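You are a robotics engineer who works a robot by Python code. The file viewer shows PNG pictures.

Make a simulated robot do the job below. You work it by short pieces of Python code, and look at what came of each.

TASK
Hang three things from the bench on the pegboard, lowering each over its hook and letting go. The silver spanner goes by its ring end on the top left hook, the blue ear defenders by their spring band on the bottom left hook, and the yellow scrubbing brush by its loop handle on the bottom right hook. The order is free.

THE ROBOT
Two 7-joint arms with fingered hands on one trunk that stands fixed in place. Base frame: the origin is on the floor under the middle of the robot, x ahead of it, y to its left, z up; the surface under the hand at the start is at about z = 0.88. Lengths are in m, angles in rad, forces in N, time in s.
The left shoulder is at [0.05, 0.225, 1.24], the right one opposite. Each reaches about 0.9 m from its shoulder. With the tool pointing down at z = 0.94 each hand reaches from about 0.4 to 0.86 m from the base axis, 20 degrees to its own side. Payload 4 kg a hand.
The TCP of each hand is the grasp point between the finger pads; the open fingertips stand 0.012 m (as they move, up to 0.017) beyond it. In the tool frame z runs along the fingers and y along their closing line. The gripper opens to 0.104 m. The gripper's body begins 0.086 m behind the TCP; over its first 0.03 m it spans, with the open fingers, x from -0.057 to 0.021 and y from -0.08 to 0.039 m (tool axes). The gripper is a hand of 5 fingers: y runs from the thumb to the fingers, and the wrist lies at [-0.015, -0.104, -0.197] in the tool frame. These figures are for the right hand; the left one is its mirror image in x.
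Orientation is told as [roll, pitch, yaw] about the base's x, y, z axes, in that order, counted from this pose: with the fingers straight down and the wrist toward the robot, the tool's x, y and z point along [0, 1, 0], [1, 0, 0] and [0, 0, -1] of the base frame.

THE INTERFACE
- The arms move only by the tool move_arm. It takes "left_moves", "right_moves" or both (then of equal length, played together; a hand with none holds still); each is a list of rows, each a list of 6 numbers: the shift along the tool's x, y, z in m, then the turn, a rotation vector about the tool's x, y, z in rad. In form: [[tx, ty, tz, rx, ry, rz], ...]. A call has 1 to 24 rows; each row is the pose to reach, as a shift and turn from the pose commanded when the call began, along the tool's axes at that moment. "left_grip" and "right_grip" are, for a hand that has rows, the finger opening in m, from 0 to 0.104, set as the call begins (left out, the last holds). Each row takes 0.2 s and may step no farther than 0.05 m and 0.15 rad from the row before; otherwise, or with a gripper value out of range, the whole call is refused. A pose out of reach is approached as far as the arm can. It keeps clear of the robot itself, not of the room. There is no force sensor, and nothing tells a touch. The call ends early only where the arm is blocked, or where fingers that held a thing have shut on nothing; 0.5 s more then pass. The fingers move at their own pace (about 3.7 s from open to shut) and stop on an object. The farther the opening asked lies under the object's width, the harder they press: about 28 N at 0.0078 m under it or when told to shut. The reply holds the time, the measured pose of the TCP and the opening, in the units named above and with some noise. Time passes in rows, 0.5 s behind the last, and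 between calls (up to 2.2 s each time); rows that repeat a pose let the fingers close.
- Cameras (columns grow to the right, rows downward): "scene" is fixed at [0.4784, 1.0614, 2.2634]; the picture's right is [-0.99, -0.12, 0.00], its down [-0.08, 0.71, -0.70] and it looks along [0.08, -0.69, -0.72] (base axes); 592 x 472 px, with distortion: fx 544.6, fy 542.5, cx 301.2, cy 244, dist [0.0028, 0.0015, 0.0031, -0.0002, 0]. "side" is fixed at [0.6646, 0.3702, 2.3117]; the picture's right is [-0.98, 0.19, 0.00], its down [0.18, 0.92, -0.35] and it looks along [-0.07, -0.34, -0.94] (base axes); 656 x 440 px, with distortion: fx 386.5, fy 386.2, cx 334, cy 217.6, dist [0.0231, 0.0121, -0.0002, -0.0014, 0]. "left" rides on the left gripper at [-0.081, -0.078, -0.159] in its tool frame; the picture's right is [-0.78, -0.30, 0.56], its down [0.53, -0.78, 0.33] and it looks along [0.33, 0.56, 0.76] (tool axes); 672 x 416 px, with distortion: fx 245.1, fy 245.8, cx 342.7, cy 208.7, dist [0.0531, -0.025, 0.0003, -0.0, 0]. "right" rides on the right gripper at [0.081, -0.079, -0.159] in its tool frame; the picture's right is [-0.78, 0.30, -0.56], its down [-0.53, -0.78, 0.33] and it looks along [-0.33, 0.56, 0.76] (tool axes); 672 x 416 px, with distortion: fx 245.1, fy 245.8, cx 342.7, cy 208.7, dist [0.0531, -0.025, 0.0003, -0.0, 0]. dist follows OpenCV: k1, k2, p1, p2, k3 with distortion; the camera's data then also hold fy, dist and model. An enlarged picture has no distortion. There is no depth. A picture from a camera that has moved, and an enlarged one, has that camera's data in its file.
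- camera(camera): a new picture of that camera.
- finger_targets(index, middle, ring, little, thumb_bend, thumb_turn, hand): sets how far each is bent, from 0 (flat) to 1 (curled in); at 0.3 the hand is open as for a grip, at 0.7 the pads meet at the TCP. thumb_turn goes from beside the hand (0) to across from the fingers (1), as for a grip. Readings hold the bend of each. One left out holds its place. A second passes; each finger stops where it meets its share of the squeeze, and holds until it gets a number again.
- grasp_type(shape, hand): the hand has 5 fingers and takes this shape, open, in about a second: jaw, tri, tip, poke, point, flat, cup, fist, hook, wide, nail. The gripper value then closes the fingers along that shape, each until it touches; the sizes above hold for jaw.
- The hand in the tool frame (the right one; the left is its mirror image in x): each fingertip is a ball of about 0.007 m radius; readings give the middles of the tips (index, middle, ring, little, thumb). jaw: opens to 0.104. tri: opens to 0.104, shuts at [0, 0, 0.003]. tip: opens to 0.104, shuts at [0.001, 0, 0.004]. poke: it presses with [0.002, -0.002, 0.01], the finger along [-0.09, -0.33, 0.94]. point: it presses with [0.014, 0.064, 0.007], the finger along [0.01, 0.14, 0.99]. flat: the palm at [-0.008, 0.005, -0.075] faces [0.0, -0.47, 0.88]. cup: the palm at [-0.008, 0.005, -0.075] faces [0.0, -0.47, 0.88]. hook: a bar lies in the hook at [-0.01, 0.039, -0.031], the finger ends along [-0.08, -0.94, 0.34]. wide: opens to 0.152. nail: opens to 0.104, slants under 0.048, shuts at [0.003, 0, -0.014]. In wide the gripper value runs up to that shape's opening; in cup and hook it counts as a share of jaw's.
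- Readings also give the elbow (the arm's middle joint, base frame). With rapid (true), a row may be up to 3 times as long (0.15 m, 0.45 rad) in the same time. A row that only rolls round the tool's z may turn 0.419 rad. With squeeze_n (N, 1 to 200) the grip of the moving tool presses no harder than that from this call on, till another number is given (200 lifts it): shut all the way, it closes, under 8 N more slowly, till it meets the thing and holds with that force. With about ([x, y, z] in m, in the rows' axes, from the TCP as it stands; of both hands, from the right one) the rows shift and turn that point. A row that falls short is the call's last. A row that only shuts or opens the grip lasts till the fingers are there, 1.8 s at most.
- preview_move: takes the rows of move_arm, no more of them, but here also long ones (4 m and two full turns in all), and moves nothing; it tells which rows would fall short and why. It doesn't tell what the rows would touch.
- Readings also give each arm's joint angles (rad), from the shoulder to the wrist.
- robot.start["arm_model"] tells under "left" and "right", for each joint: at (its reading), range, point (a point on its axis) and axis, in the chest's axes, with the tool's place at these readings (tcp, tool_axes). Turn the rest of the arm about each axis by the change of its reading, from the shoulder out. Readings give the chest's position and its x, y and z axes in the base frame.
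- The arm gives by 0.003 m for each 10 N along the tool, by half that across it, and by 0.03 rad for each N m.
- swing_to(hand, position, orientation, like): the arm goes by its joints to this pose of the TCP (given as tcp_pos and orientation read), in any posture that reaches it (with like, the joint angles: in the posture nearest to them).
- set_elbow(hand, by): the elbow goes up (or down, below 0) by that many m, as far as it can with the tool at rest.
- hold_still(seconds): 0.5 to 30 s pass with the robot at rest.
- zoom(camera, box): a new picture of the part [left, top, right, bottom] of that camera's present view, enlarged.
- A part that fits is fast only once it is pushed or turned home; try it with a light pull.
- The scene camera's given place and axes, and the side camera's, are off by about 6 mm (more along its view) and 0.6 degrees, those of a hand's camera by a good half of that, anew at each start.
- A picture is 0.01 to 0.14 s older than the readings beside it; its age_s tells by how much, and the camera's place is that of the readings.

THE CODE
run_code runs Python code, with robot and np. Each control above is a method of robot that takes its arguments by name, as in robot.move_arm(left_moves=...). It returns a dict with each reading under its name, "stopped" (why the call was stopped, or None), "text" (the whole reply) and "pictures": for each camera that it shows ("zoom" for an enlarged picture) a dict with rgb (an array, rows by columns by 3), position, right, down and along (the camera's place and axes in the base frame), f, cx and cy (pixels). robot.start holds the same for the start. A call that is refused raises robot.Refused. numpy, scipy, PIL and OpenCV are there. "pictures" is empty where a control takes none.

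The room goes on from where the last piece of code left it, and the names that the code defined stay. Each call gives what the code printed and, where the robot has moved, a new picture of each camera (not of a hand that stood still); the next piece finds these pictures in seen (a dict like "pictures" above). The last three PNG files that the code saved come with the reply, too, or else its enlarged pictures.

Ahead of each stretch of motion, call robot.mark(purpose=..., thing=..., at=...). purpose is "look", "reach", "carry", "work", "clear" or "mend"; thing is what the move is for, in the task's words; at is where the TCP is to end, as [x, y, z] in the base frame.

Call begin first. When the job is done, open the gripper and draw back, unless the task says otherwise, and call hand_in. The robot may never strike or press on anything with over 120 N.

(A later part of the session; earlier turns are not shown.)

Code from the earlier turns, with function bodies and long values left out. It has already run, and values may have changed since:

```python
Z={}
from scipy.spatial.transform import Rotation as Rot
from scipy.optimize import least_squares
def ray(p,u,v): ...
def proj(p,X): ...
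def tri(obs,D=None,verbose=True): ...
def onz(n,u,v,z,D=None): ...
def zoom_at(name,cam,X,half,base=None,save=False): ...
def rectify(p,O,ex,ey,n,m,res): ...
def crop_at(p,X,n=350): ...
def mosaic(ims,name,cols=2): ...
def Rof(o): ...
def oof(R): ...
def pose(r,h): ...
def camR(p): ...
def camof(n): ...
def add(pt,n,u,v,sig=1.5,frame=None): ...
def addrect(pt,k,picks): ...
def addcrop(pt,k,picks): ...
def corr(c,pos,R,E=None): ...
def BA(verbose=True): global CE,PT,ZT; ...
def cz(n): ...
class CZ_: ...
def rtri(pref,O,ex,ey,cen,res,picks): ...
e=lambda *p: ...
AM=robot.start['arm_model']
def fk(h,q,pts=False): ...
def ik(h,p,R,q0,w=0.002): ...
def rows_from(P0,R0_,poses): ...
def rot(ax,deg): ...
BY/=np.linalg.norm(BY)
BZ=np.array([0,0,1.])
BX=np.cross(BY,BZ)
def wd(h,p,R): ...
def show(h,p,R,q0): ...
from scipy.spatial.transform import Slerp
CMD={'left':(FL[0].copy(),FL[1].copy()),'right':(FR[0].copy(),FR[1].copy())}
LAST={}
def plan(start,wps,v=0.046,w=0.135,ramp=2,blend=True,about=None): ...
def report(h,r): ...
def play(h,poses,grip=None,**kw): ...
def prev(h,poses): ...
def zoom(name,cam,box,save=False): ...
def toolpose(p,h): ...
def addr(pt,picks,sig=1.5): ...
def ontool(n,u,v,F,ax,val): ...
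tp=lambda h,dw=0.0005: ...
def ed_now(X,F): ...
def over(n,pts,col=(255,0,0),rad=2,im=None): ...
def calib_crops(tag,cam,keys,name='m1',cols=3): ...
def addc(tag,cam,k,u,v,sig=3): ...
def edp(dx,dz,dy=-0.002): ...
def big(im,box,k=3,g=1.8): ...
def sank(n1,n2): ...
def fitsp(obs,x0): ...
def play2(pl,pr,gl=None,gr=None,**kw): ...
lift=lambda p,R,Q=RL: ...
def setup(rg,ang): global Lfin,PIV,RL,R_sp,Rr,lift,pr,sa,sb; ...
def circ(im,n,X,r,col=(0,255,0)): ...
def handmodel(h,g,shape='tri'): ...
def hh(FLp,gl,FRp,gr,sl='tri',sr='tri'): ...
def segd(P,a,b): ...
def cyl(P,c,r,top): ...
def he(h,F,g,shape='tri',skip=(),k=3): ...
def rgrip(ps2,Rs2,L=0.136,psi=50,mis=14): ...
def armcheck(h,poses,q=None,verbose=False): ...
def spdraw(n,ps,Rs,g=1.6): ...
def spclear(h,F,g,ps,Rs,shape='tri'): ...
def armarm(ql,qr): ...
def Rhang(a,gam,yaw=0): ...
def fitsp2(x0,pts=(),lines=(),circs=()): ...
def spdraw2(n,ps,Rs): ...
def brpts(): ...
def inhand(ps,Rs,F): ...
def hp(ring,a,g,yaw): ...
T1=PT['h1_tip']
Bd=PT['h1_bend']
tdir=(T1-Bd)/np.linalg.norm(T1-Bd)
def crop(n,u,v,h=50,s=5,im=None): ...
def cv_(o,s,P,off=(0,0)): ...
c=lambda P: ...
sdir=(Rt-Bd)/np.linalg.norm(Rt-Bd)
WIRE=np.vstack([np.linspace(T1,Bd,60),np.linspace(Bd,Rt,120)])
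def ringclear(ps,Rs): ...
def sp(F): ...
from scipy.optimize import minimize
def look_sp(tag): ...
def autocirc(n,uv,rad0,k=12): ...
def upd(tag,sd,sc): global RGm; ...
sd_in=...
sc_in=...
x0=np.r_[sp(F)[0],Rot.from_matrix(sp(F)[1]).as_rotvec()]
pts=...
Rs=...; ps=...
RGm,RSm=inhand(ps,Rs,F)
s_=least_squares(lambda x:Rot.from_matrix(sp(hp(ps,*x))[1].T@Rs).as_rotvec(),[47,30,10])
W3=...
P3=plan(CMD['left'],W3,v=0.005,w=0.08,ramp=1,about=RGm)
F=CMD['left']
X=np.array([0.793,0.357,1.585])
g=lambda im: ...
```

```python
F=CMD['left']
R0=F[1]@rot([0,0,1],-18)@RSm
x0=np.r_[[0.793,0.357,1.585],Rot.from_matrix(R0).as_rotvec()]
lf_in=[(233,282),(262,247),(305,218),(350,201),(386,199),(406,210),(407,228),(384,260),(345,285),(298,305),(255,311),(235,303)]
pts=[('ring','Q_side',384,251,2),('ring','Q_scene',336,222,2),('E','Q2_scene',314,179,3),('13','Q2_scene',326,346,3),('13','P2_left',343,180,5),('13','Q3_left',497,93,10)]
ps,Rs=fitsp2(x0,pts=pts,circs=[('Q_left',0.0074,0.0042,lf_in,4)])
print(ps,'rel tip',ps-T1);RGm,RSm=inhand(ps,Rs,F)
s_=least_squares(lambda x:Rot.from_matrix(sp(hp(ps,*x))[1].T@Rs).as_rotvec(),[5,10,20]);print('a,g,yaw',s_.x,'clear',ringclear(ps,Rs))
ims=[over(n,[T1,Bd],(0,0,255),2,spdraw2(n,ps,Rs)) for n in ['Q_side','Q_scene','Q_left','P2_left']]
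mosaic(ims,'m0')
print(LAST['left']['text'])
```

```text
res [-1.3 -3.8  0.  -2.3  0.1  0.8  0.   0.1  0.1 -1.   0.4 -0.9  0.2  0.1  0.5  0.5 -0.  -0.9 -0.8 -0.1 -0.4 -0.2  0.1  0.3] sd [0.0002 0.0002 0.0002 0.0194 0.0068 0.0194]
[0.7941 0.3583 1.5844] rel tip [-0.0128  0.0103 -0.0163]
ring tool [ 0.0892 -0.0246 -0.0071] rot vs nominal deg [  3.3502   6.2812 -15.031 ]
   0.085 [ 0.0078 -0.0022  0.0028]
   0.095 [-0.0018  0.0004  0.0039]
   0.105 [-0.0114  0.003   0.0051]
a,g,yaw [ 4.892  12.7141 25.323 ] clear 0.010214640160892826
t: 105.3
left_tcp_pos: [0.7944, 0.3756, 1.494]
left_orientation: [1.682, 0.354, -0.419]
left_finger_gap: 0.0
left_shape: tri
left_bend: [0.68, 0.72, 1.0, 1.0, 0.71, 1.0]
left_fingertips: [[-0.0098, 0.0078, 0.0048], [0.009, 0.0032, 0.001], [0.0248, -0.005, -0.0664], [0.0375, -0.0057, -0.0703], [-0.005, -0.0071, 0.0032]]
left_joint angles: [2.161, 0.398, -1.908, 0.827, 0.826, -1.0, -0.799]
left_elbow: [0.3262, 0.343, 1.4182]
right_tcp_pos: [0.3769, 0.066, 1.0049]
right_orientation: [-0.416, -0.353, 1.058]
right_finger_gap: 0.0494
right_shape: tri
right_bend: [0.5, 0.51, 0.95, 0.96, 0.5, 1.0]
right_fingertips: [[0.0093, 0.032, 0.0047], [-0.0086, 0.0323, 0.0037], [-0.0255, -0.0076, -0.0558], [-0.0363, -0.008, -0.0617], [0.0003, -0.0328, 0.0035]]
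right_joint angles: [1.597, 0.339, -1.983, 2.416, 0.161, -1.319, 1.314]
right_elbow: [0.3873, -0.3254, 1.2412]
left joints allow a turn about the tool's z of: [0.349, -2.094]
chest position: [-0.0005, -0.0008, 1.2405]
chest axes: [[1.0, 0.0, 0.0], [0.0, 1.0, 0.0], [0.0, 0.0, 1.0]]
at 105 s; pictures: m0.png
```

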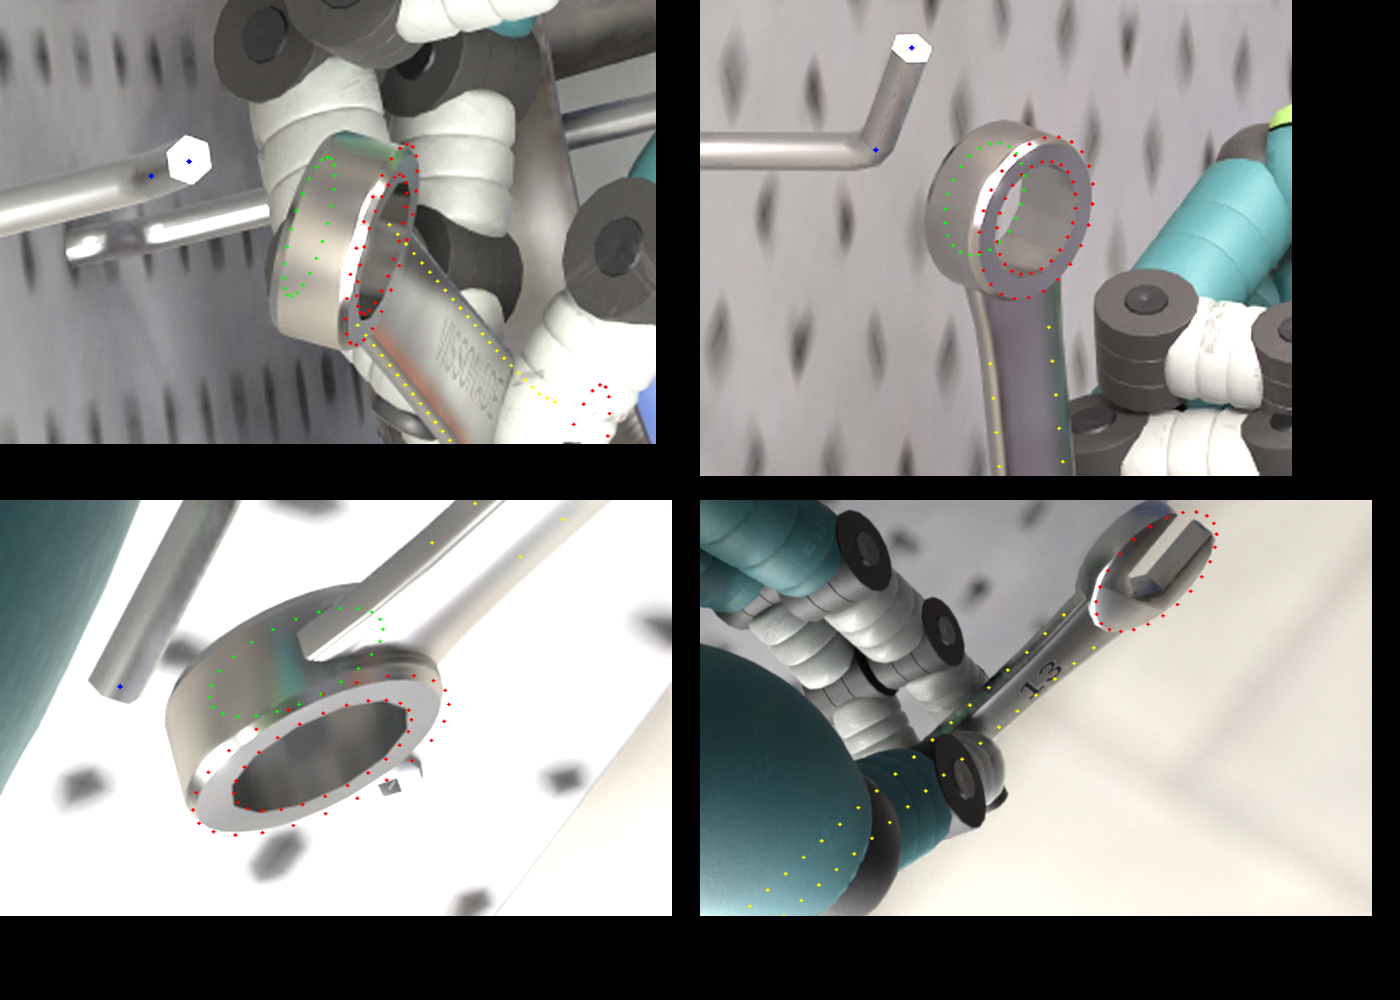

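```python
q0=np.array(LAST['left']['left_joint angles'])
for aa,g_,y in [(50,30,10),(50,20,12),(50,12,15),(50,12,8),(50,5,12),(54,12,12)]:
    Fh=hp(T1+0.011*tdir,aa,g_,y);q,e=ik('left',*Fh,q0)
    print(aa,g_,y,round(wd('left',*Fh),3),np.round(q,2),round(e,4),'mis',np.round(np.degrees(np.arccos(sp(Fh)[1][:,2]@tdir)),1),'rot',np.degrees(Rot.from_matrix(Fh[1].T@F[1]).magnitude()))
for aa,g_,y in [(33,12,15),(33,8,12)]:
    Fh=hp(Bd,aa,g_,y);q,e=ik('left',*Fh,q0)
    print(aa,g_,y,round(wd('left',*Fh),3),np.round(q,2),round(e,4))
for aa,g_,y in [(12,3,18),(8,0,15),(5,0,20),(5,0,12)]:
    Fh=hp(Bd+0.016*sdir,aa,g_,y);q,e=ik('left',*Fh,q0)
    print(aa,g_,y,round(wd('left',*Fh),3),np.round(q,2),round(e,4),he('left',Fh,0.03))
print(AM['left']['range'])
```

```text
50 30 10 0.685 [ 2.16  0.06 -1.82  0.13  0.98 -1.28 -1.96] 0.0032 mis 17.1 rot 47.83941598547947
50 20 12 0.707 [ 2.17  0.03 -1.81  0.12  0.99 -1.38 -1.87] 0.0205 mis 17.4 rot 46.48954061862052
50 12 15 0.723 [ 2.18  0.02 -1.79  0.12  1.01 -1.45 -1.82] 0.0333 mis 18.0 rot 46.29460780320702
50 12 8 0.739 [ 2.17 -0.   -1.84  0.12  0.99 -1.51 -1.73] 0.0467 mis 16.9 rot 48.28372278123497
50 5 12 0.751 [ 2.18 -0.   -1.81  0.12  1.02 -1.55 -1.71] 0.0562 mis 17.4 rot 48.54261948702856
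54 12 12 0.736 [ 2.18  0.01 -1.82  0.12  1.01 -1.51 -1.84] 0.0444 mis 13.6 rot 50.87448254493451
33 12 15 0.694 [ 2.1   0.02 -1.79  0.12  0.99 -1.25 -1.52] 0.0106
33 8 12 0.712 [ 2.1   0.   -1.8   0.12  0.98 -1.32 -1.45] 0.0251
12 3 18 0.704 [ 2.06  0.02 -1.77  0.12  0.99 -1.06 -1.15] 0.0183 [(12, 'board', 'mid'), (511, 'trunk', 'wrist'), (543, 'meter', 'cam')]
8 0 15 0.714 [ 2.06  0.01 -1.79  0.12  0.98 -1.07 -1.02] 0.027 [(5, 'board', 'mid'), (521, 'trunk', 'wrist'), (549, 'meter', 'cam')]
5 0 20 0.7 [ 2.06  0.02 -1.75  0.12  1.   -0.99 -1.05] 0.0154 [(4, 'board', 'mid'), (509, 'trunk', 'wrist'), (539, 'meter', 'cam')]
5 0 12 0.721 [ 2.05 -0.   -1.82  0.12  0.95 -1.06 -0.92] 0.0323 [(-2, 'board', 'mid'), (530, 'trunk', 'wrist'), (549, 'meter', 'cam')]
[[-1.15192, 2.96706], [-0.40143, 2.56563], [-2.56563, 2.56563], [0.03491, 2.51327], [-2.86234, 2.86234], [-2.00713, 2.00713], [-3.00197, 3.00197]]
at 105 s; pictures: none, as the robot has not moved
```

```python
def tab(c0,aa,d,gs,ys):
    print('a',aa)
    for g_ in gs:
        print('  g',g_,' '.join('y%d:%.3f/%2.0f'%(y,wd('left',*hp(c0,aa,g_,y)),np.degrees(np.arccos(sp(hp(c0,aa,g_,y))[1][:,2]@d))) for y in ys))
mid=tdir-sdir;mid/=np.linalg.norm(mid)
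tab(T1+0.011*tdir,52,tdir,[30,35,40,45,50],[5,10,15,20,25])
tab(Bd+0.006*tdir,48,tdir,[30,35,40,45],[5,10,15,20,25])
tab(Bd,34,mid,[20,25,30,35,40],[5,10,15,20,25])
tab(Bd+0.007*sdir,22,-sdir,[15,20,25,30,35],[5,10,15,20,25])
tab(Bd+0.013*sdir,12,-sdir,[5,10,15,20,25],[10,15,20,25,30])
print(he('left',hp(Bd+0.013*sdir,12,12,25),0.02),he('left',hp(Bd+0.011*sdir,15,15,22),0.02))
```

```text
a 52
  g 30 y5:0.698/15 y10:0.688/15 y15:0.680/16 y20:0.673/17 y25:0.668/19
  g 35 y5:0.686/15 y10:0.677/15 y15:0.670/16 y20:0.664/17 y25:0.660/19
  g 40 y5:0.675/15 y10:0.667/15 y15:0.661/16 y20:0.657/17 y25:0.655/19
  g 45 y5:0.665/15 y10:0.659/15 y15:0.654/16 y20:0.652/17 y25:0.651/19
  g 50 y5:0.657/15 y10:0.652/15 y15:0.649/16 y20:0.648/17 y25:0.649/19
a 48
  g 30 y5:0.689/19 y10:0.679/19 y15:0.670/20 y20:0.663/21 y25:0.657/22
  g 35 y5:0.677/19 y10:0.668/19 y15:0.660/20 y20:0.654/21 y25:0.650/22
  g 40 y5:0.666/19 y10:0.658/19 y15:0.652/20 y20:0.648/21 y25:0.645/22
  g 45 y5:0.657/19 y10:0.650/19 y15:0.645/20 y20:0.643/21 y25:0.642/22
a 34
  g 20 y5:0.699/ 4 y10:0.687/ 8 y15:0.676/12 y20:0.666/16 y25:0.658/20
  g 25 y5:0.687/ 4 y10:0.675/ 8 y15:0.665/12 y20:0.656/16 y25:0.649/20
  g 30 y5:0.675/ 4 y10:0.664/ 8 y15:0.655/12 y20:0.648/16 y25:0.642/20
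  g 35 y5:0.664/ 4 y10:0.655/ 8 y15:0.647/12 y20:0.640/16 y25:0.636/20
  g 40 y5:0.655/ 4 y10:0.646/ 8 y15:0.640/12 y20:0.635/16 y25:0.632/20
a 22
  g 15 y5:0.710/19 y10:0.697/20 y15:0.684/23 y20:0.674/26 y25:0.664/30
  g 20 y5:0.699/19 y10:0.686/20 y15:0.675/23 y20:0.664/26 y25:0.656/30
  g 25 y5:0.689/19 y10:0.676/20 y15:0.666/23 y20:0.657/26 y25:0.649/30
  g 30 y5:0.679/19 y10:0.668/20 y15:0.658/23 y20:0.650/26 y25:0.644/30
  g 35 y5:0.670/19 y10:0.660/20 y15:0.652/23 y20:0.645/26 y25:0.639/30
a 12
  g 5 y10:0.718/13 y15:0.705/17 y20:0.693/21 y25:0.682/26 y30:0.672/30
  g 10 y10:0.709/13 y15:0.695/17 y20:0.684/21 y25:0.673/26 y30:0.665/30
  g 15 y10:0.700/13 y15:0.687/17 y20:0.676/21 y25:0.666/26 y30:0.658/30
  g 20 y10:0.691/13 y15:0.680/17 y20:0.669/21 y25:0.660/26 y30:0.653/30
  g 25 y10:0.684/13 y15:0.673/17 y20:0.663/21 y25:0.655/26 y30:0.649/30
[(16, 'board', 'mid'), (493, 'trunk', 'wrist'), (514, 'meter', 'cam')] [(20, 'board', 'mid'), (494, 'trunk', 'wrist'), (514, 'meter', 'cam')]
at 105 s; pictures: none, as the robot has not moved
```

```python
def shankclear(ps,Rs):
    A=(WIRE-ps)@Rs
    return (np.hypot(np.maximum(np.hypot(A[:,0]-np.clip(A[:,0],-0.14,-0.016),A[:,1])-0.0065,0),np.maximum(np.abs(A[:,2])-0.0025,0))-0.00225).min()
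W4=[hp([0.785,0.353,1.608],32,30,18),hp(T1+0.012*tdir,52,42,12)]
P4=plan(CMD['left'],W4,v=0.008,w=0.12,ramp=1,about=RGm)
cl=[round(float(min(ringclear(*sp(f)),shankclear(*sp(f))))*1000,1) for f in P4]
print(len(P4),cl,[round(wd('left',*f),3) for f in P4]);armcheck('left',P4)
pv=robot.preview_move(left_moves=rows_from(*CMD['left'],P4))['text'];print(pv)
if min(cl)>4 and 'every row is in reach' in pv:
    robot.mark(purpose='mend',thing='silver spanner',at=[float(x) for x in P4[-1][0]])
    r=play('left',P4)
    look_sp('R')
    F=CMD['left']
    zoom('R_left','left',[235,315,305,360]);zoom('R2_left','left',[310,190,450,300]);zoom_at('R2_side','side',F[0]+F[1]@[0.02,0,0],42);zoom_at('R2_scene','scene',F[0]+F[1]@[0.02,0,0],50)
    mosaic([Z[n]['rgb'] for n in ['R2_side','R2_scene','R2_left','R_left']],'m1')
```

```text
9 [10.5, 12.3, 14.3, 15.7, 16.4, 15.5, 12.5, 9.2, 6.2] [np.float64(0.637), np.float64(0.635), np.float64(0.634), np.float64(0.634), np.float64(0.635), np.float64(0.638), np.float64(0.645), np.float64(0.656), np.float64(0.662)]
left arm clearance [(63, 'trunk'), (207, 'board'), (362, 'table'), (363, 'meter')] q end [ 2.27  0.32 -1.98  0.6   1.09 -1.18 -1.94] limit margin [0.68 0.72 0.57 0.57 1.77 0.83 1.06] max step 0.18 elbow [0.3146 0.3176 1.4505]
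every row is in reach
left fingertips at the last pose, as now bent (base frame): [[0.758, 0.426, 1.559], [0.765, 0.41, 1.568], [0.731, 0.35, 1.558], [0.737, 0.339, 1.56], [0.753, 0.421, 1.573]]
t 107.6 stopped None | tcp [0.756  0.4168 1.5661] dp mm [-1.3  0.9 -1.3] dr [ 0.5743 -1.3043 -1.4732] gap 0.0
  q [2.26, 0.326, -1.951, 0.606, 1.066, -1.19, -1.943] elbow [0.3159, 0.3195, 1.4472] bend [0.69, 0.7, 1.0, 1.0, 0.7, 1.0]
  tips [[-0.0092, 0.0063, 0.0049], [0.0098, 0.006, 0.0034], [0.0248, -0.005, -0.0664], [0.0375, -0.0057, -0.0703], [0.0031, -0.0071, 0.0024]]
R_side pred face [372.8459 231.0611] tip [330.2811 240.5533]
R_scene pred face [337.6017 174.4202] tip [300.31   255.1622]
at 108 s; pictures: scene, left, side, m0.png, m1.png
```

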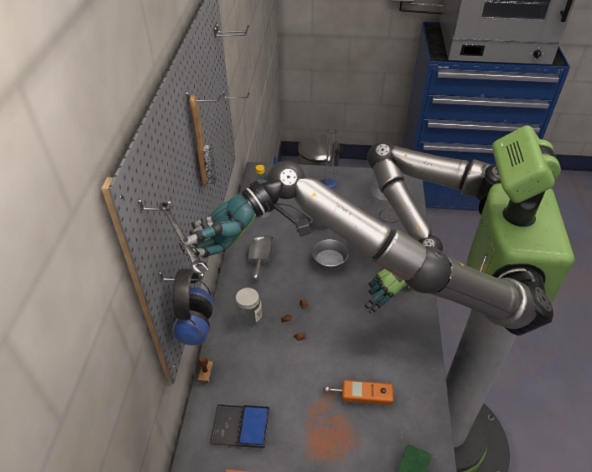

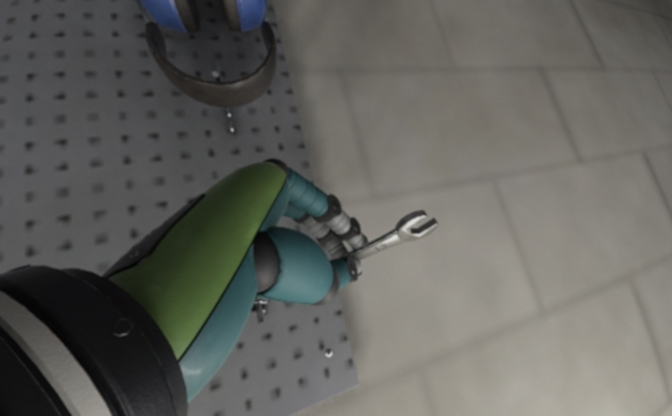

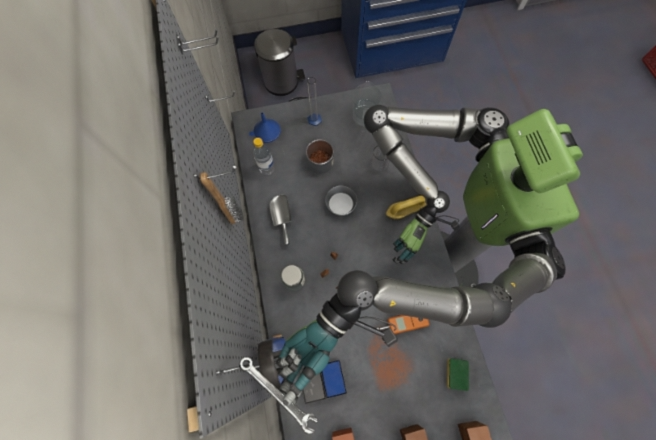

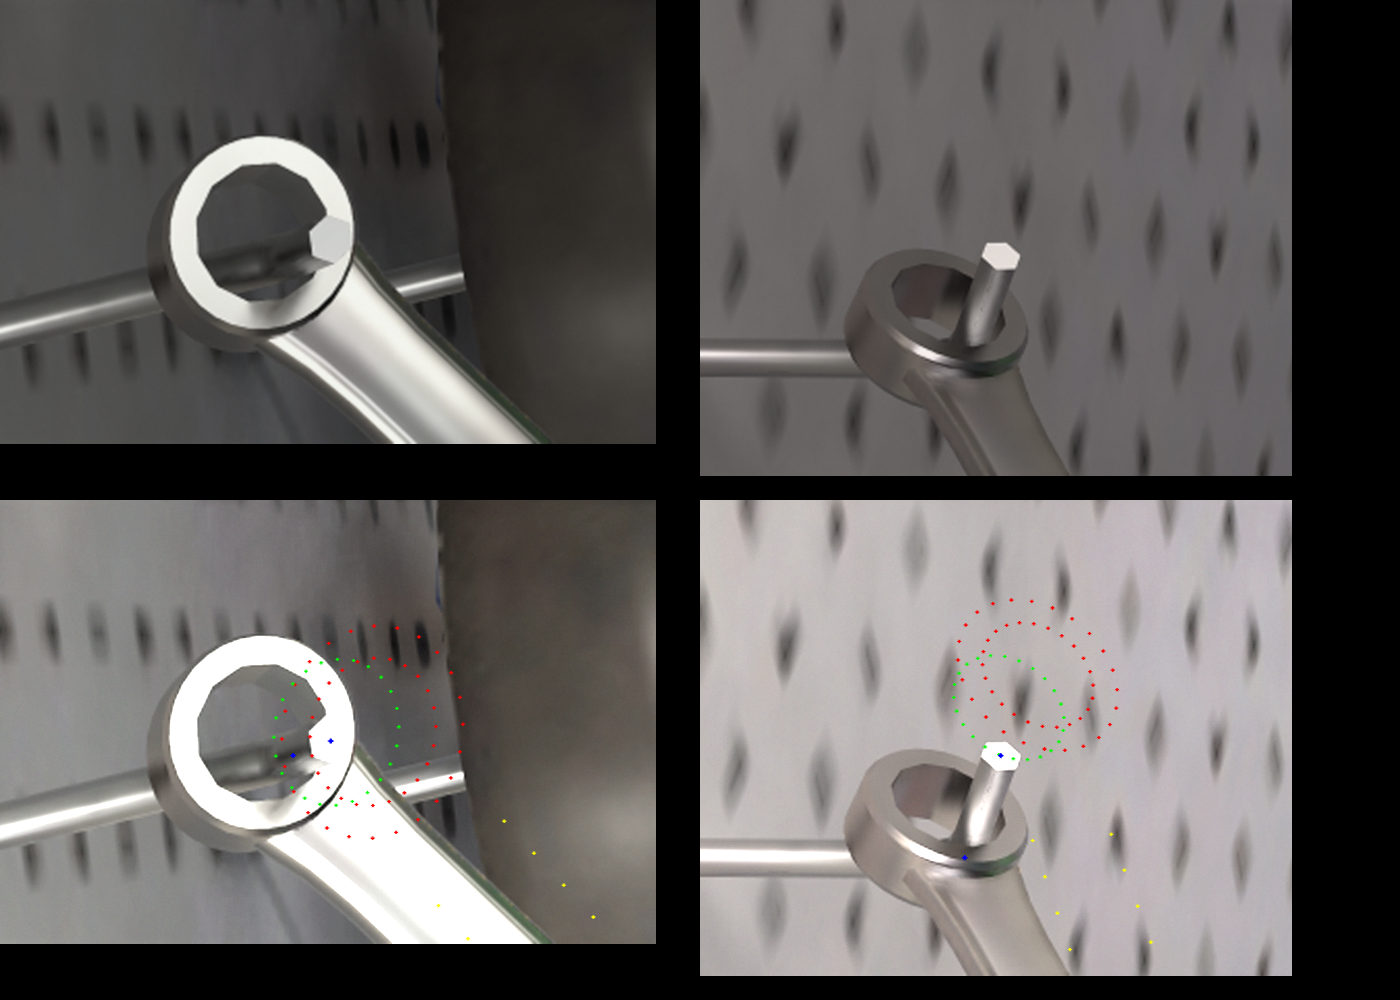

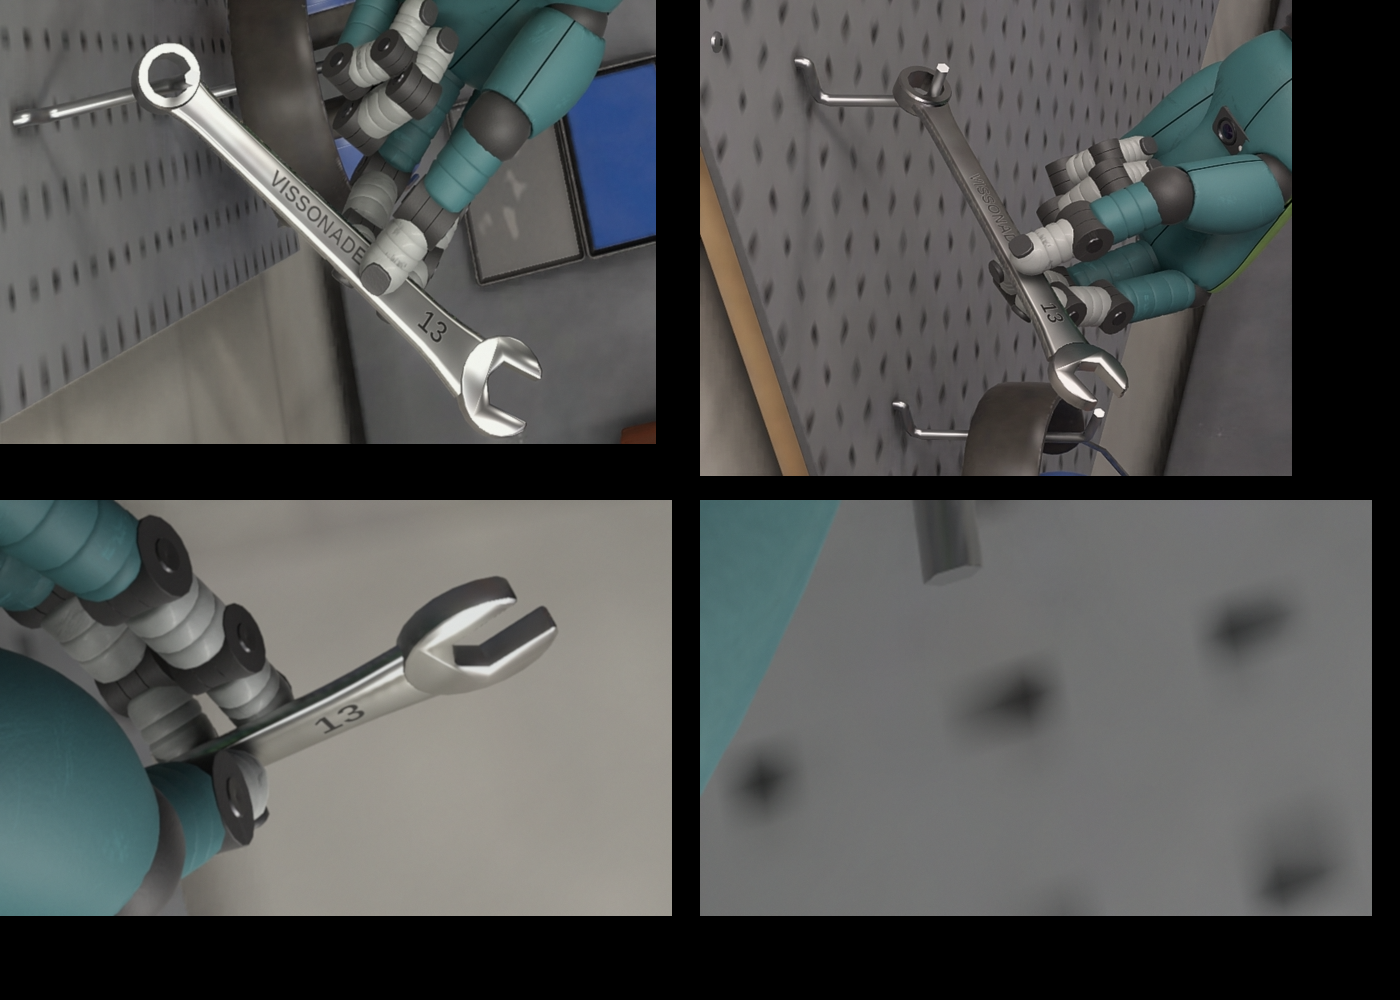

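```python
F=CMD['left'];RGB,RSB=RGm.copy(),RSm.copy()
R0=F[1]@rot([0,0,1],18)@RSm
x0=np.r_[[0.814,0.348,1.589],Rot.from_matrix(R0).as_rotvec()]
sd_in=[(243,164),(279,164),(308,179),(325,207),(286,298),(251,301),(220,286),(199,257),(196,220),(212,186)]
sc_in=[(228,262),(201,268),(191,288),(199,311),(224,334),(256,346),(289,340),(305,323),(300,300),(260,272)]
pts=[('V','R2_side',277,179,2),('13','R2_side',432,326,2),('E','R2_side',358,258,2),('V','R2_scene',277,177,3),('13','R2_scene',352,313,2),('13','R2_left',341,218,6)]
ps,Rs=fitsp2(x0,pts=pts,circs=[('R_side',0.0073,0.0042,sd_in,2),('R_scene',0.0073,0.0042,sc_in,2)])
print(ps,'rel bend',(ps-Bd)*1000);RGm,RSm=inhand(ps,Rs,F)
s_=least_squares(lambda x:Rot.from_matrix(sp(hp(ps,*x))[1].T@Rs).as_rotvec(),[68,40,12]);print('a,g,yaw',s_.x,'clear',ringclear(ps,Rs),Rs)
ims=[over(n,[T1,Bd],(0,0,255),2,spdraw2(n,ps,Rs)) for n in ['R_side','R_scene','R2_side','R2_left']]
mosaic(ims,'m0')
print(LAST['left']['text'][:400])
```

```text
res [ 0.4  0.6 -0.1  0.5  0.9 -0.7 -0.3  0.4 -0.3 -0.2 -0.  -0.5  0.5 -0.2  0.4  0.2  1.2  0.2 -0.6 -0.2  0.   0.1  0.8  1.3  0.1 -0.2  0.5  1.1 -0.3  0.   0.1
 -1.1] sd [0.0001 0.0001 0.0002 0.0245 0.0136 0.0063]
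[0.8183 0.3459 1.5854] rel bend [ 3.5972 -2.3428  2.4872]
ring tool [ 0.0942  0.006  -0.0071] rot vs nominal deg [4.1305 7.4259 3.0651]
   0.085 [0.01   0.0018 0.0037]
   0.095 [0.0001 0.0012 0.005 ]
   0.105 [-0.0098  0.0006  0.0063]
a,g,yaw [ 63.0942  66.8213 -15.0708] clear -2.1926054335402734e-05 [[ 0.6068  0.667  -0.4323]
 [-0.7746  0.6181 -0.1336]
 [ 0.1781  0.416   0.8918]]
t: 107.6
left_tcp_pos: [0.756, 0.4168, 1.5661]
left_orientation: [2.429, 1.137, 0.107]
left_finger_gap: 0.0
left_shape: tri
left_bend: [0.69, 0.7, 1.0, 1.0, 0.7, 1.0]
left_fingertips: [[-0.0092, 0.0063, 0.0049], [0.0098, 0.006, 0.0034], [0.0248, -0.005, -0.0664], [0.0375, -0.0057, -0.0703], [0.0031, -0.0071, 0.0024]]
left_joint angles: [2.26, 0.326, -1.951, 0.606, 1.066, -1.19, -1.943]
left_elbow:
at 108 s; pictures: m0.png
```

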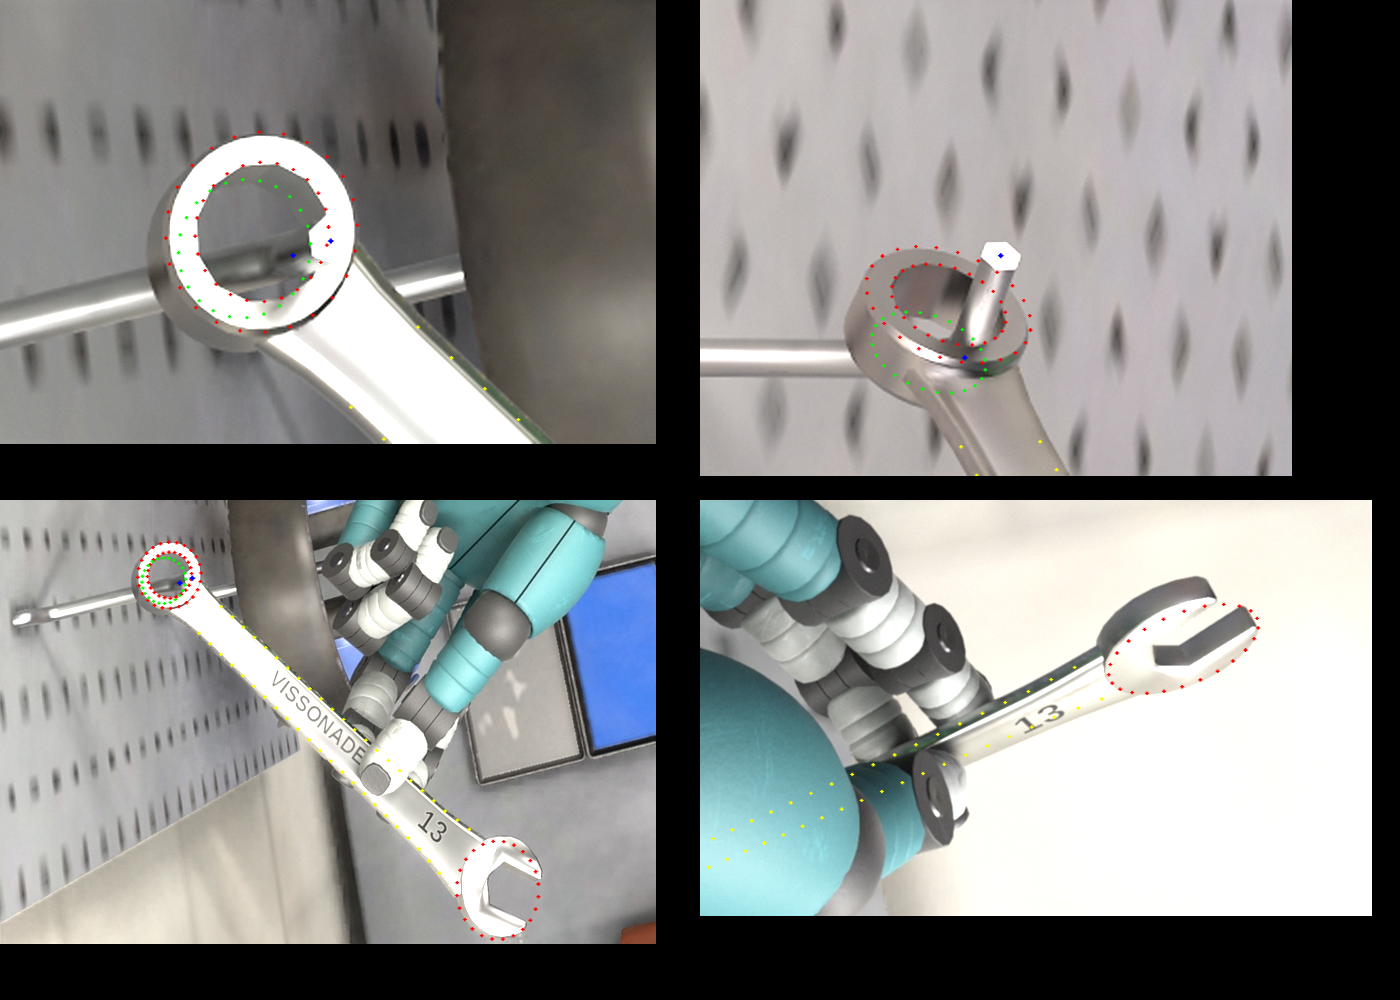

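```python
Ro=[sp(CMD['left'])[1]]+[sp(hp(Bd,*x))[1] for x in [(38,30,4),(22,16,12),(11,4,21)]]
Rr=Rot.from_matrix(Ro);T_=np.r_[0,np.cumsum((Rr[1:]*Rr[:-1].inv()).magnitude())];n=11
spd=np.array([0.5,1,1,1,1,1,1,1,1,0.9,0.5]);ts=np.cumsum(spd)/spd.sum()*T_[-1];ts[-1]=T_[-1]
P5=[]
for R in Slerp(T_,Rr)(ts).as_matrix():
    aa=np.degrees(np.arcsin(R[2,2]))
    c0=Bd+np.array([np.interp(aa,[11,20,30,40,60],[0.015,0.011,0.0055,0.0025,0.0028]),0,np.interp(aa,[11,20,30,40,60],[-0.001,-0.0006,0.0003,0.0016,0.003])])
    r_=minimize(lambda x:-ringclear(c0+R@[x[0]/1000,x[1]/1000,0],R),[0,0],method='Nelder-Mead',options=dict(initial_simplex=[[0,0],[1,0],[0,1]]))
    c1=c0+R@[r_.x[0]/1000,r_.x[1]/1000,0]
    if len(P5)==0: c1=(c1+ps)/2
    if len(P5)==n-1: c1=c1-[0,0,0.0015]
    Rh=R@RSm.T;P5.append((c1-Rh@RGm,Rh))
    print(round(aa,1),np.round((c1-Bd)*1000,1),round(ringclear(c1,R)*1000,1),round(wd('left',*P5[-1]),3),he('left',P5[-1],0.002,k=1),'jaw',c1+R@[-0.162,0,0])
print(np.diff(np.r_[0,ts]));armcheck('left',P5)
print(robot.preview_move(left_moves=rows_from(*CMD['left'],P5))['text'])
```

```text
60.9 [ 3.2 -1.3  2.7] 0.7 0.658 [(81, 'board', 'lit')] jaw [0.7189 0.4694 1.5475]
56.2 [ 2.5 -0.1  2.5] 1.5 0.652 [(78, 'board', 'lit')] jaw [0.7184 0.4635 1.5291]
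50.9 [2.3 0.  2.1] 1.9 0.649 [(75, 'board', 'lit')] jaw [0.7206 0.4553 1.5111]
45.5 [2.3 0.1 1.7] 2.2 0.648 [(71, 'board', 'lit')] jaw [0.7248 0.446  1.4941]
39.8 [2.3 0.2 1.3] 2.5 0.65 [(67, 'board', 'lit')] jaw [0.731  0.4357 1.4783]
34.2 [3.9 0.2 0.4] 2.4 0.652 [(58, 'board', 'mid')] jaw [0.7425 0.4257 1.463 ]
28.5 [ 6.1  0.2 -0.4] 2.4 0.655 [(48, 'board', 'mid')] jaw [0.7568 0.4151 1.4495]
22.5 [ 9.6  0.3 -0.6] 2.9 0.66 [(37, 'board', 'mid')] jaw [0.7734 0.4035 1.4387]
17.9 [12.   0.4 -0.8] 3.0 0.661 [(30, 'board', 'mid')] jaw [0.7867 0.3901 1.4308]
13.5 [14.   0.4 -0.9] 3.0 0.662 [(24, 'board', 'mid')] jaw [0.7981 0.377  1.4255]
11.0 [15.2  0.5 -2.5] 2.1 0.662 [(22, 'board', 'mid')] jaw [0.8043 0.3693 1.4218]
[0.0633 0.1267 0.1267 0.1267 0.1267 0.1267 0.1267 0.1267 0.1267 0.114  0.0633]
left arm clearance [(58, 'trunk'), (181, 'board'), (357, 'meter'), (358, 'table')] q end [ 2.1   0.26 -1.83  0.6   0.83 -0.99 -0.61] limit margin [0.71 0.66 0.6  0.56 1.82 0.82 1.15] max step 0.19 elbow [0.3486 0.298  1.4086]
every row is in reach
left fingertips at the last pose, as now bent (base frame): [[0.818, 0.357, 1.478], [0.822, 0.356, 1.497], [0.787, 0.297, 1.518], [0.787, 0.294, 1.53], [0.808, 0.361, 1.492]]
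at 108 s; pictures: scene, side
```

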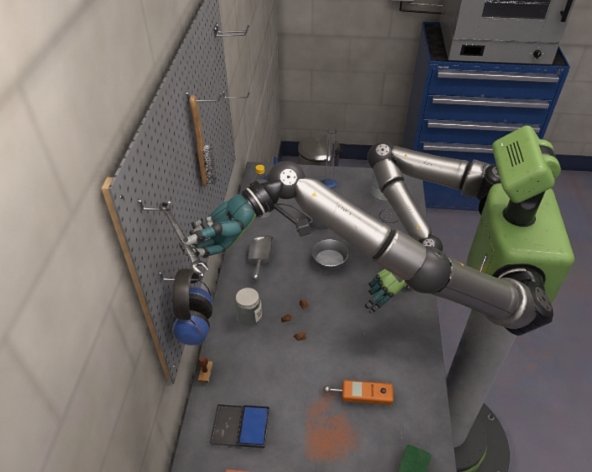

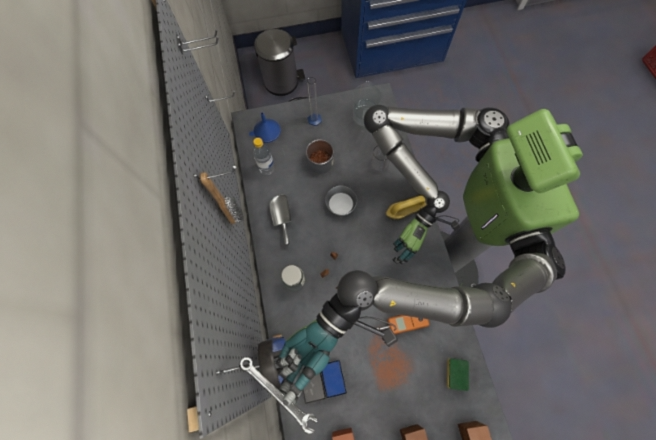

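```python
robot.mark(purpose='carry',thing='silver spanner',at=[float(x) for x in P5[-1][0]])
r=play('left',P5)
look_sp('S')
F=CMD['left']
zoom('S_left','left',[220,265,330,345]);zoom('S2_left','left',[310,190,450,300]);zoom_at('S2_side','side',F[0]+F[1]@[0.02,0,0],42);zoom_at('S2_scene','scene',F[0]+F[1]@[0.02,0,0],50)
mosaic([Z[n]['rgb'] for n in ['S2_side','S2_scene','S2_left','S_left']],'m1')
```

```text
t 110.3 stopped None | tcp [0.8116 0.3552 1.4871] dp mm [-0.9 -1.2 -0.6] dr [ 2.4893 -1.7094  0.6922] gap 0.0
  q [2.098, 0.257, -1.833, 0.585, 0.834, -0.984, -0.62] elbow [0.3476, 0.2939, 1.4044] bend [0.7, 0.71, 1.0, 1.0, 0.7, 1.0]
  tips [[-0.0092, 0.0063, 0.0049], [0.0102, 0.0062, 0.0029], [0.0248, -0.005, -0.0664], [0.0375, -0.0057, -0.0703], [0.0002, -0.0087, 0.0029]]
S_side pred face [385.1123 230.9293] tip [519.4811 179.0533]
S_scene pred face [352.6807 206.849 ] tip [477.6227  92.1377]
at 110 s; pictures: scene, left, side, m0.png, m1.png
```

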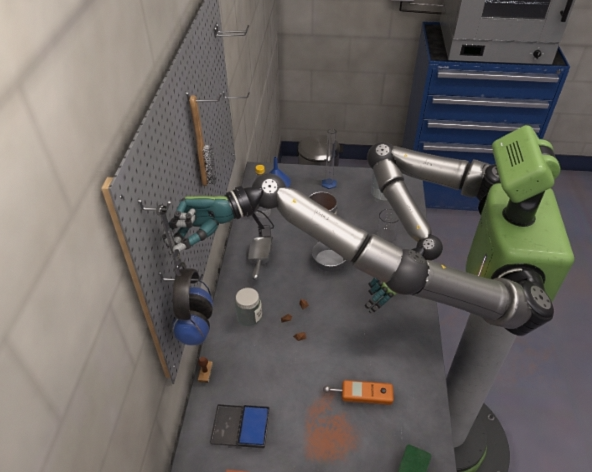

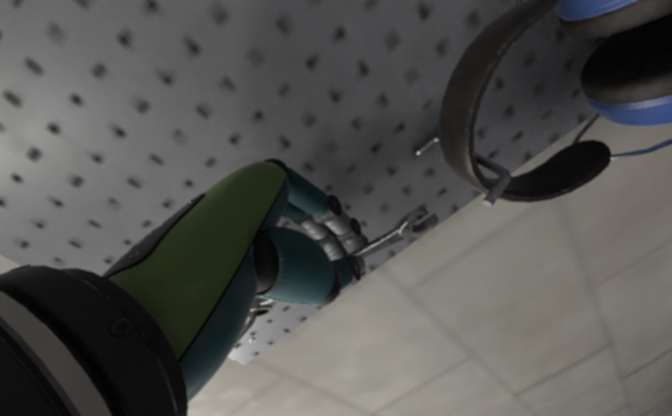

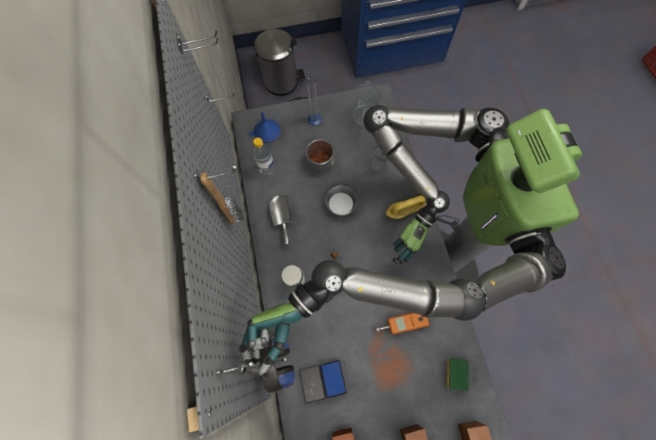

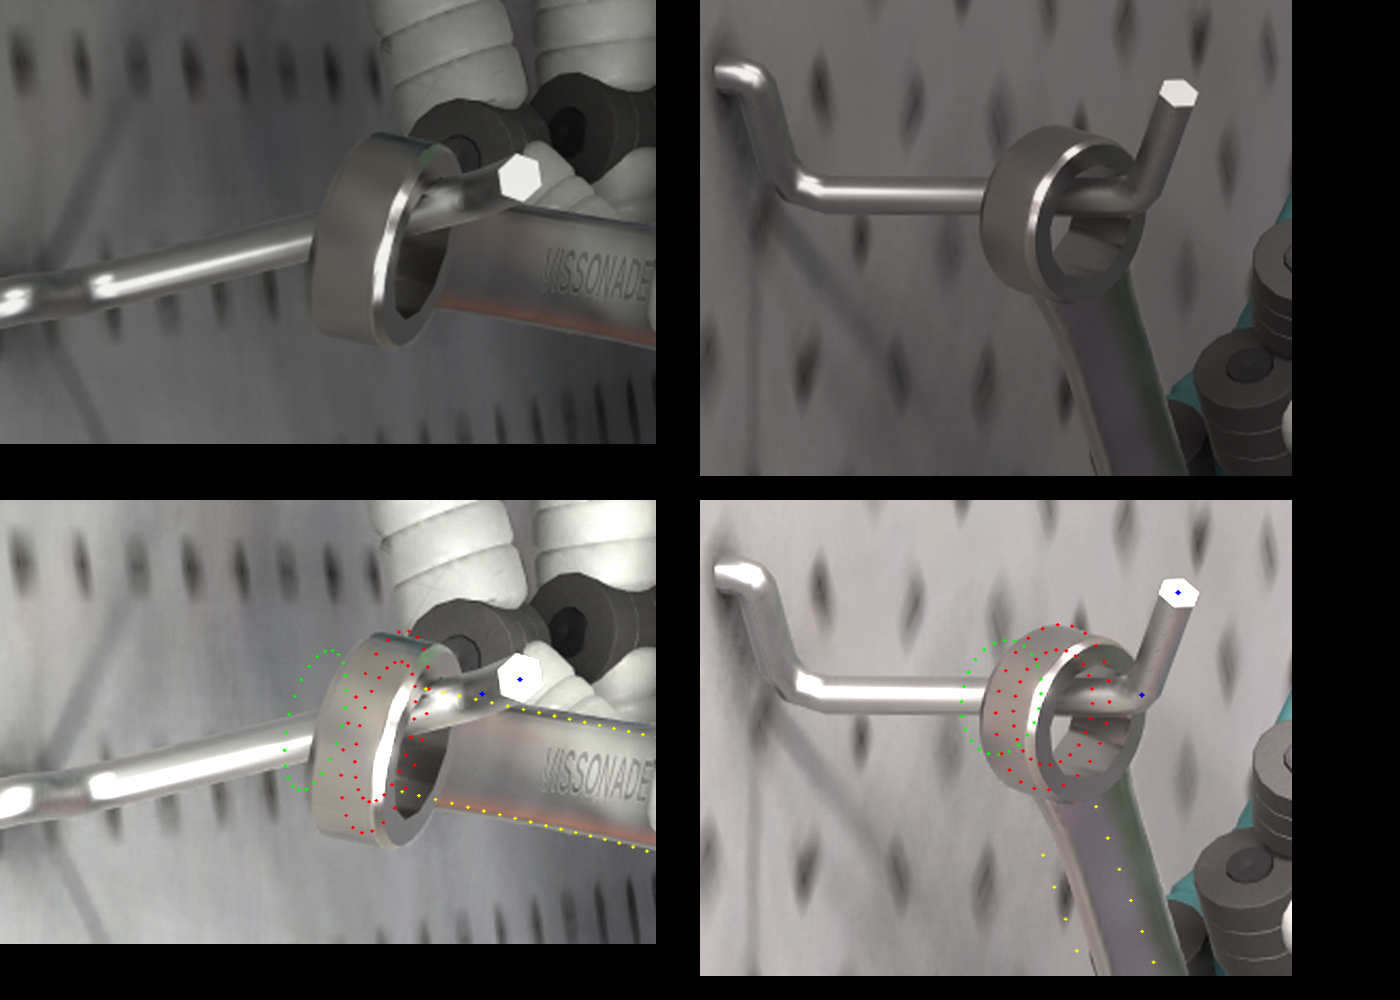

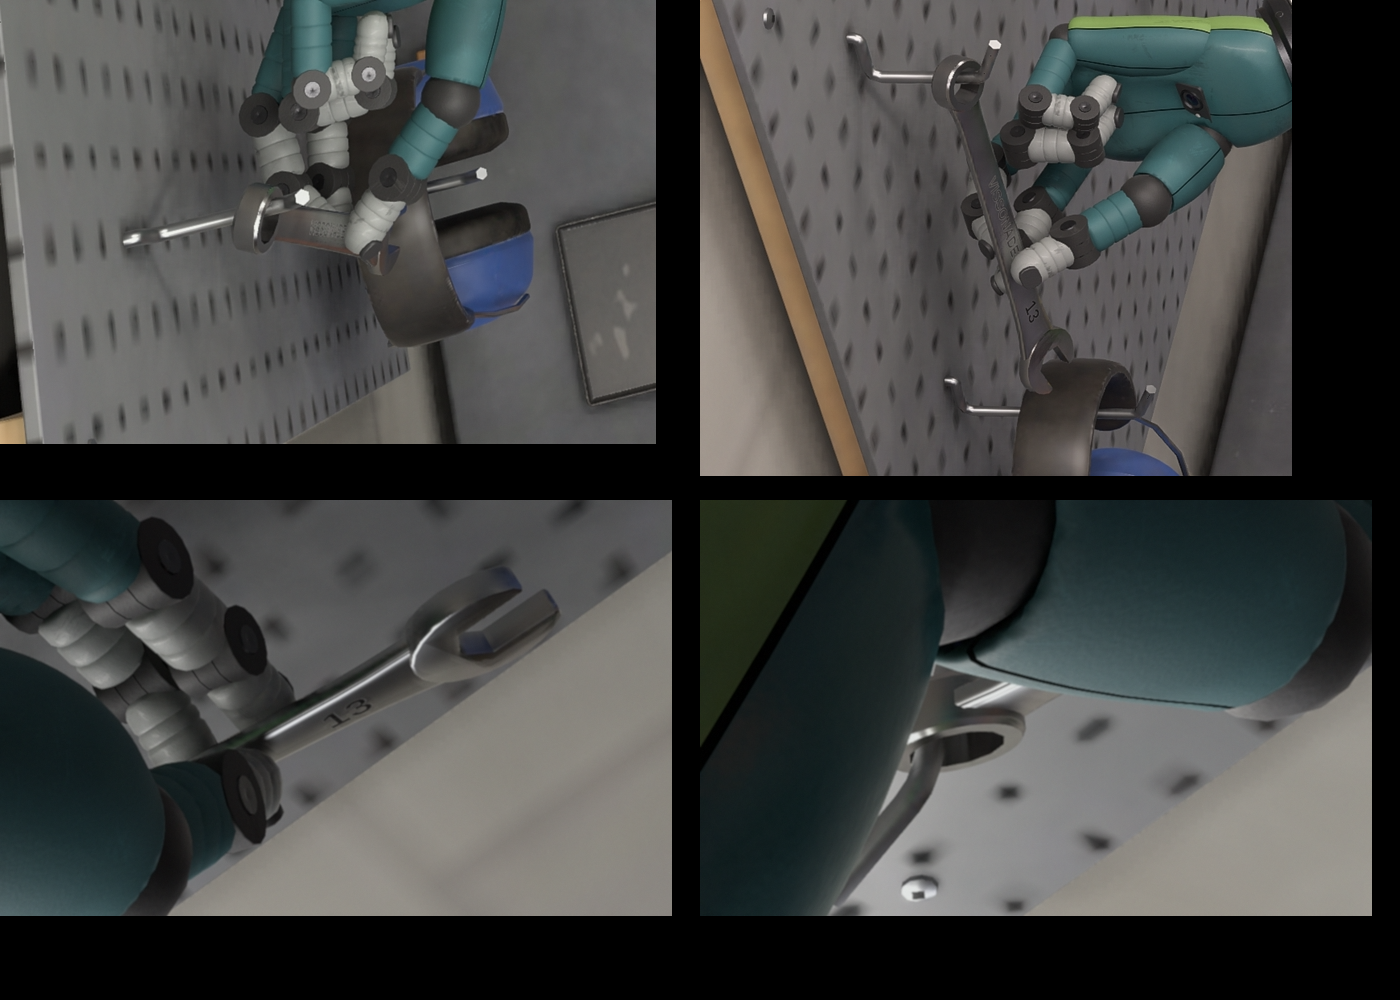

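```python
F=CMD['left']
psv=Bd+0.011*sdir-[0,0,0.005];Rsv=Rhang(0,0,0)
for g_ in (0.02,0.026,0.03):
    for dx in (0,0.003,0.006):
        Fx=(F[0]+dx*BX,F[1])
        print(g_,dx,he('left',Fx,g_,k=1),[spclear('left',(Fx[0]-dy*BY,F[1]),g_,psv,Rsv) for dy in (0,0.005,0.01,0.02,0.03)])
```

```text
0.02 0 [(18, 'board', 'mid')] [(-7.8, 'idx_tip'), (-8.0, 'idx_tip'), (-7.3, 'mid_tip'), (2.7, 'mid_tip'), (12.3, 'th_tip')]
0.02 0.003 [(15, 'board', 'mid')] [(-7.8, 'idx_tip'), (-8.0, 'idx_tip'), (-7.2, 'idx_tip'), (2.8, 'idx_tip'), (9.5, 'th_tip')]
0.02 0.006 [(12, 'board', 'mid')] [(-5.8, 'idx_tip'), (-5.8, 'idx_tip'), (-5.6, 'idx_tip'), (3.0, 'idx_tip'), (6.8, 'th_tip')]
0.026 0 [(17, 'board', 'mid')] [(-6.7, 'idx_tip'), (-8.0, 'idx_tip'), (-5.9, 'idx_tip'), (4.1, 'mid_tip'), (14.0, 'mid_tip')]
0.026 0.003 [(14, 'board', 'mid')] [(-6.0, 'idx_tip'), (-6.1, 'idx_tip'), (-5.2, 'idx_tip'), (4.2, 'idx_tip'), (11.6, 'th_tip')]
0.026 0.006 [(11, 'board', 'mid')] [(-3.3, 'idx_tip'), (-3.1, 'idx_tip'), (-2.7, 'idx_tip'), (5.0, 'idx_tip'), (8.7, 'th_tip')]
0.03 0 [(16, 'board', 'mid')] [(-6.0, 'idx_tip'), (-7.3, 'idx_tip'), (-5.0, 'idx_tip'), (5.0, 'idx_tip'), (14.9, 'idx_tip')]
0.03 0.003 [(13, 'board', 'mid')] [(-4.4, 'idx_tip'), (-4.3, 'idx_tip'), (-3.3, 'idx_tip'), (5.4, 'idx_tip'), (13.1, 'th_tip')]
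0.03 0.006 [(10, 'board', 'mid')] [(-1.6, 'idx_tip'), (-1.3, 'idx_tip'), (-0.7, 'idx_tip'), (6.6, 'idx_tip'), (10.2, 'th_tip')]
at 110 s; pictures: none, as the robot has not moved
```

```python
Po=[(F[0]+0.006*BX*k/6-0.004*BY*k/6,F[1]) for k in range(1,7)]
Fo=Po[-1]
Rrest=rot(BY,12)@rot(BZ,-8)@F[1]
Frest=(np.array([0.62,0.34,1.33]),Rrest)
Wd=[(Fo[0]-0.03*BY-0.003*BX,F[1]),(Fo[0]-0.05*BY-0.05*BX,F[1]),(np.array([0.69,0.31,1.44]),F[1]),Frest]
Pd=plan(Fo,Wd,v=0.035,ramp=3)
print(len(Pd))
for f in Pd: print(f[0],spclear('left',f,0.034,psv,Rsv),he('left',f,0.034,k=1))
armcheck('left',Po+Pd)
pv=robot.preview_move(left_moves=rows_from(*CMD['left'],Po+Pd))['text'];print(pv)
a_=handmodel('left',0.034,'tri')
print('to defenders hook',min((np.linalg.norm(f[0]+a_[1]@f[1].T-X,axis=1)-a_[2]).min() for f in Pd for X in [np.array([0.772,0.347,1.40]),np.array([0.80,0.347,1.39]),np.array([0.80,0.30,1.37]),np.array([0.77,0.31,1.26])]))
```

```text
12
[0.8185 0.3439 1.4877] (2.3, 'idx_tip') [(9, 'board', 'mid')]
[0.8173 0.3265 1.4877] (14.0, 'th_tip') [(11, 'board', 'mid')]
[0.8003 0.3085 1.4877] (33.1, 'mid_tip') [(28, 'board', 'mid')]
[0.7665 0.3009 1.4875] (47.6, 'mid_tip') [(62, 'board', 'mid')]
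[0.7342 0.3031 1.4753] (67.4, 'mid_tip') [(95, 'board', 'mid')]
[0.7063 0.307  1.4547] (85.4, 'idx_tip') [(122, 'board', 'mid')]
[0.681  0.312  1.4311] (103.6, 'mid_tip') [(148, 'board', 'mid')]
[0.6588 0.3186 1.4049] (124.5, 'mid_tip') [(170, 'board', 'mid')]
[0.6403 0.3265 1.3763] (147.5, 'mid_tip') [(189, 'board', 'mid')]
[0.629  0.333  1.3536] (165.6, 'mid_tip') [(201, 'board', 'mid')]
[0.6227 0.3376 1.338 ] (177.5, 'mid') [(207, 'board', 'mid')]
[0.62 0.34 1.33] (182.2, 'lit') [(210, 'board', 'mid')]
left arm clearance [(51, 'trunk'), (176, 'board'), (352, 'table'), (357, 'meter')] q end [ 2.25  0.87 -1.91  1.88  0.81 -1.39 -0.27] limit margin [0.7  0.59 0.65 0.48 2.02 0.59 2.36] max step 0.25 elbow [0.2409 0.4812 1.3842]
every row is in reach
left fingertips at the last pose, as now bent (base frame): [[0.623, 0.34, 1.319], [0.63, 0.339, 1.337], [0.593, 0.285, 1.367], [0.596, 0.282, 1.379], [0.615, 0.346, 1.332]]
to defenders hook 0.0677083401084288
at 110 s; pictures: scene, side
```

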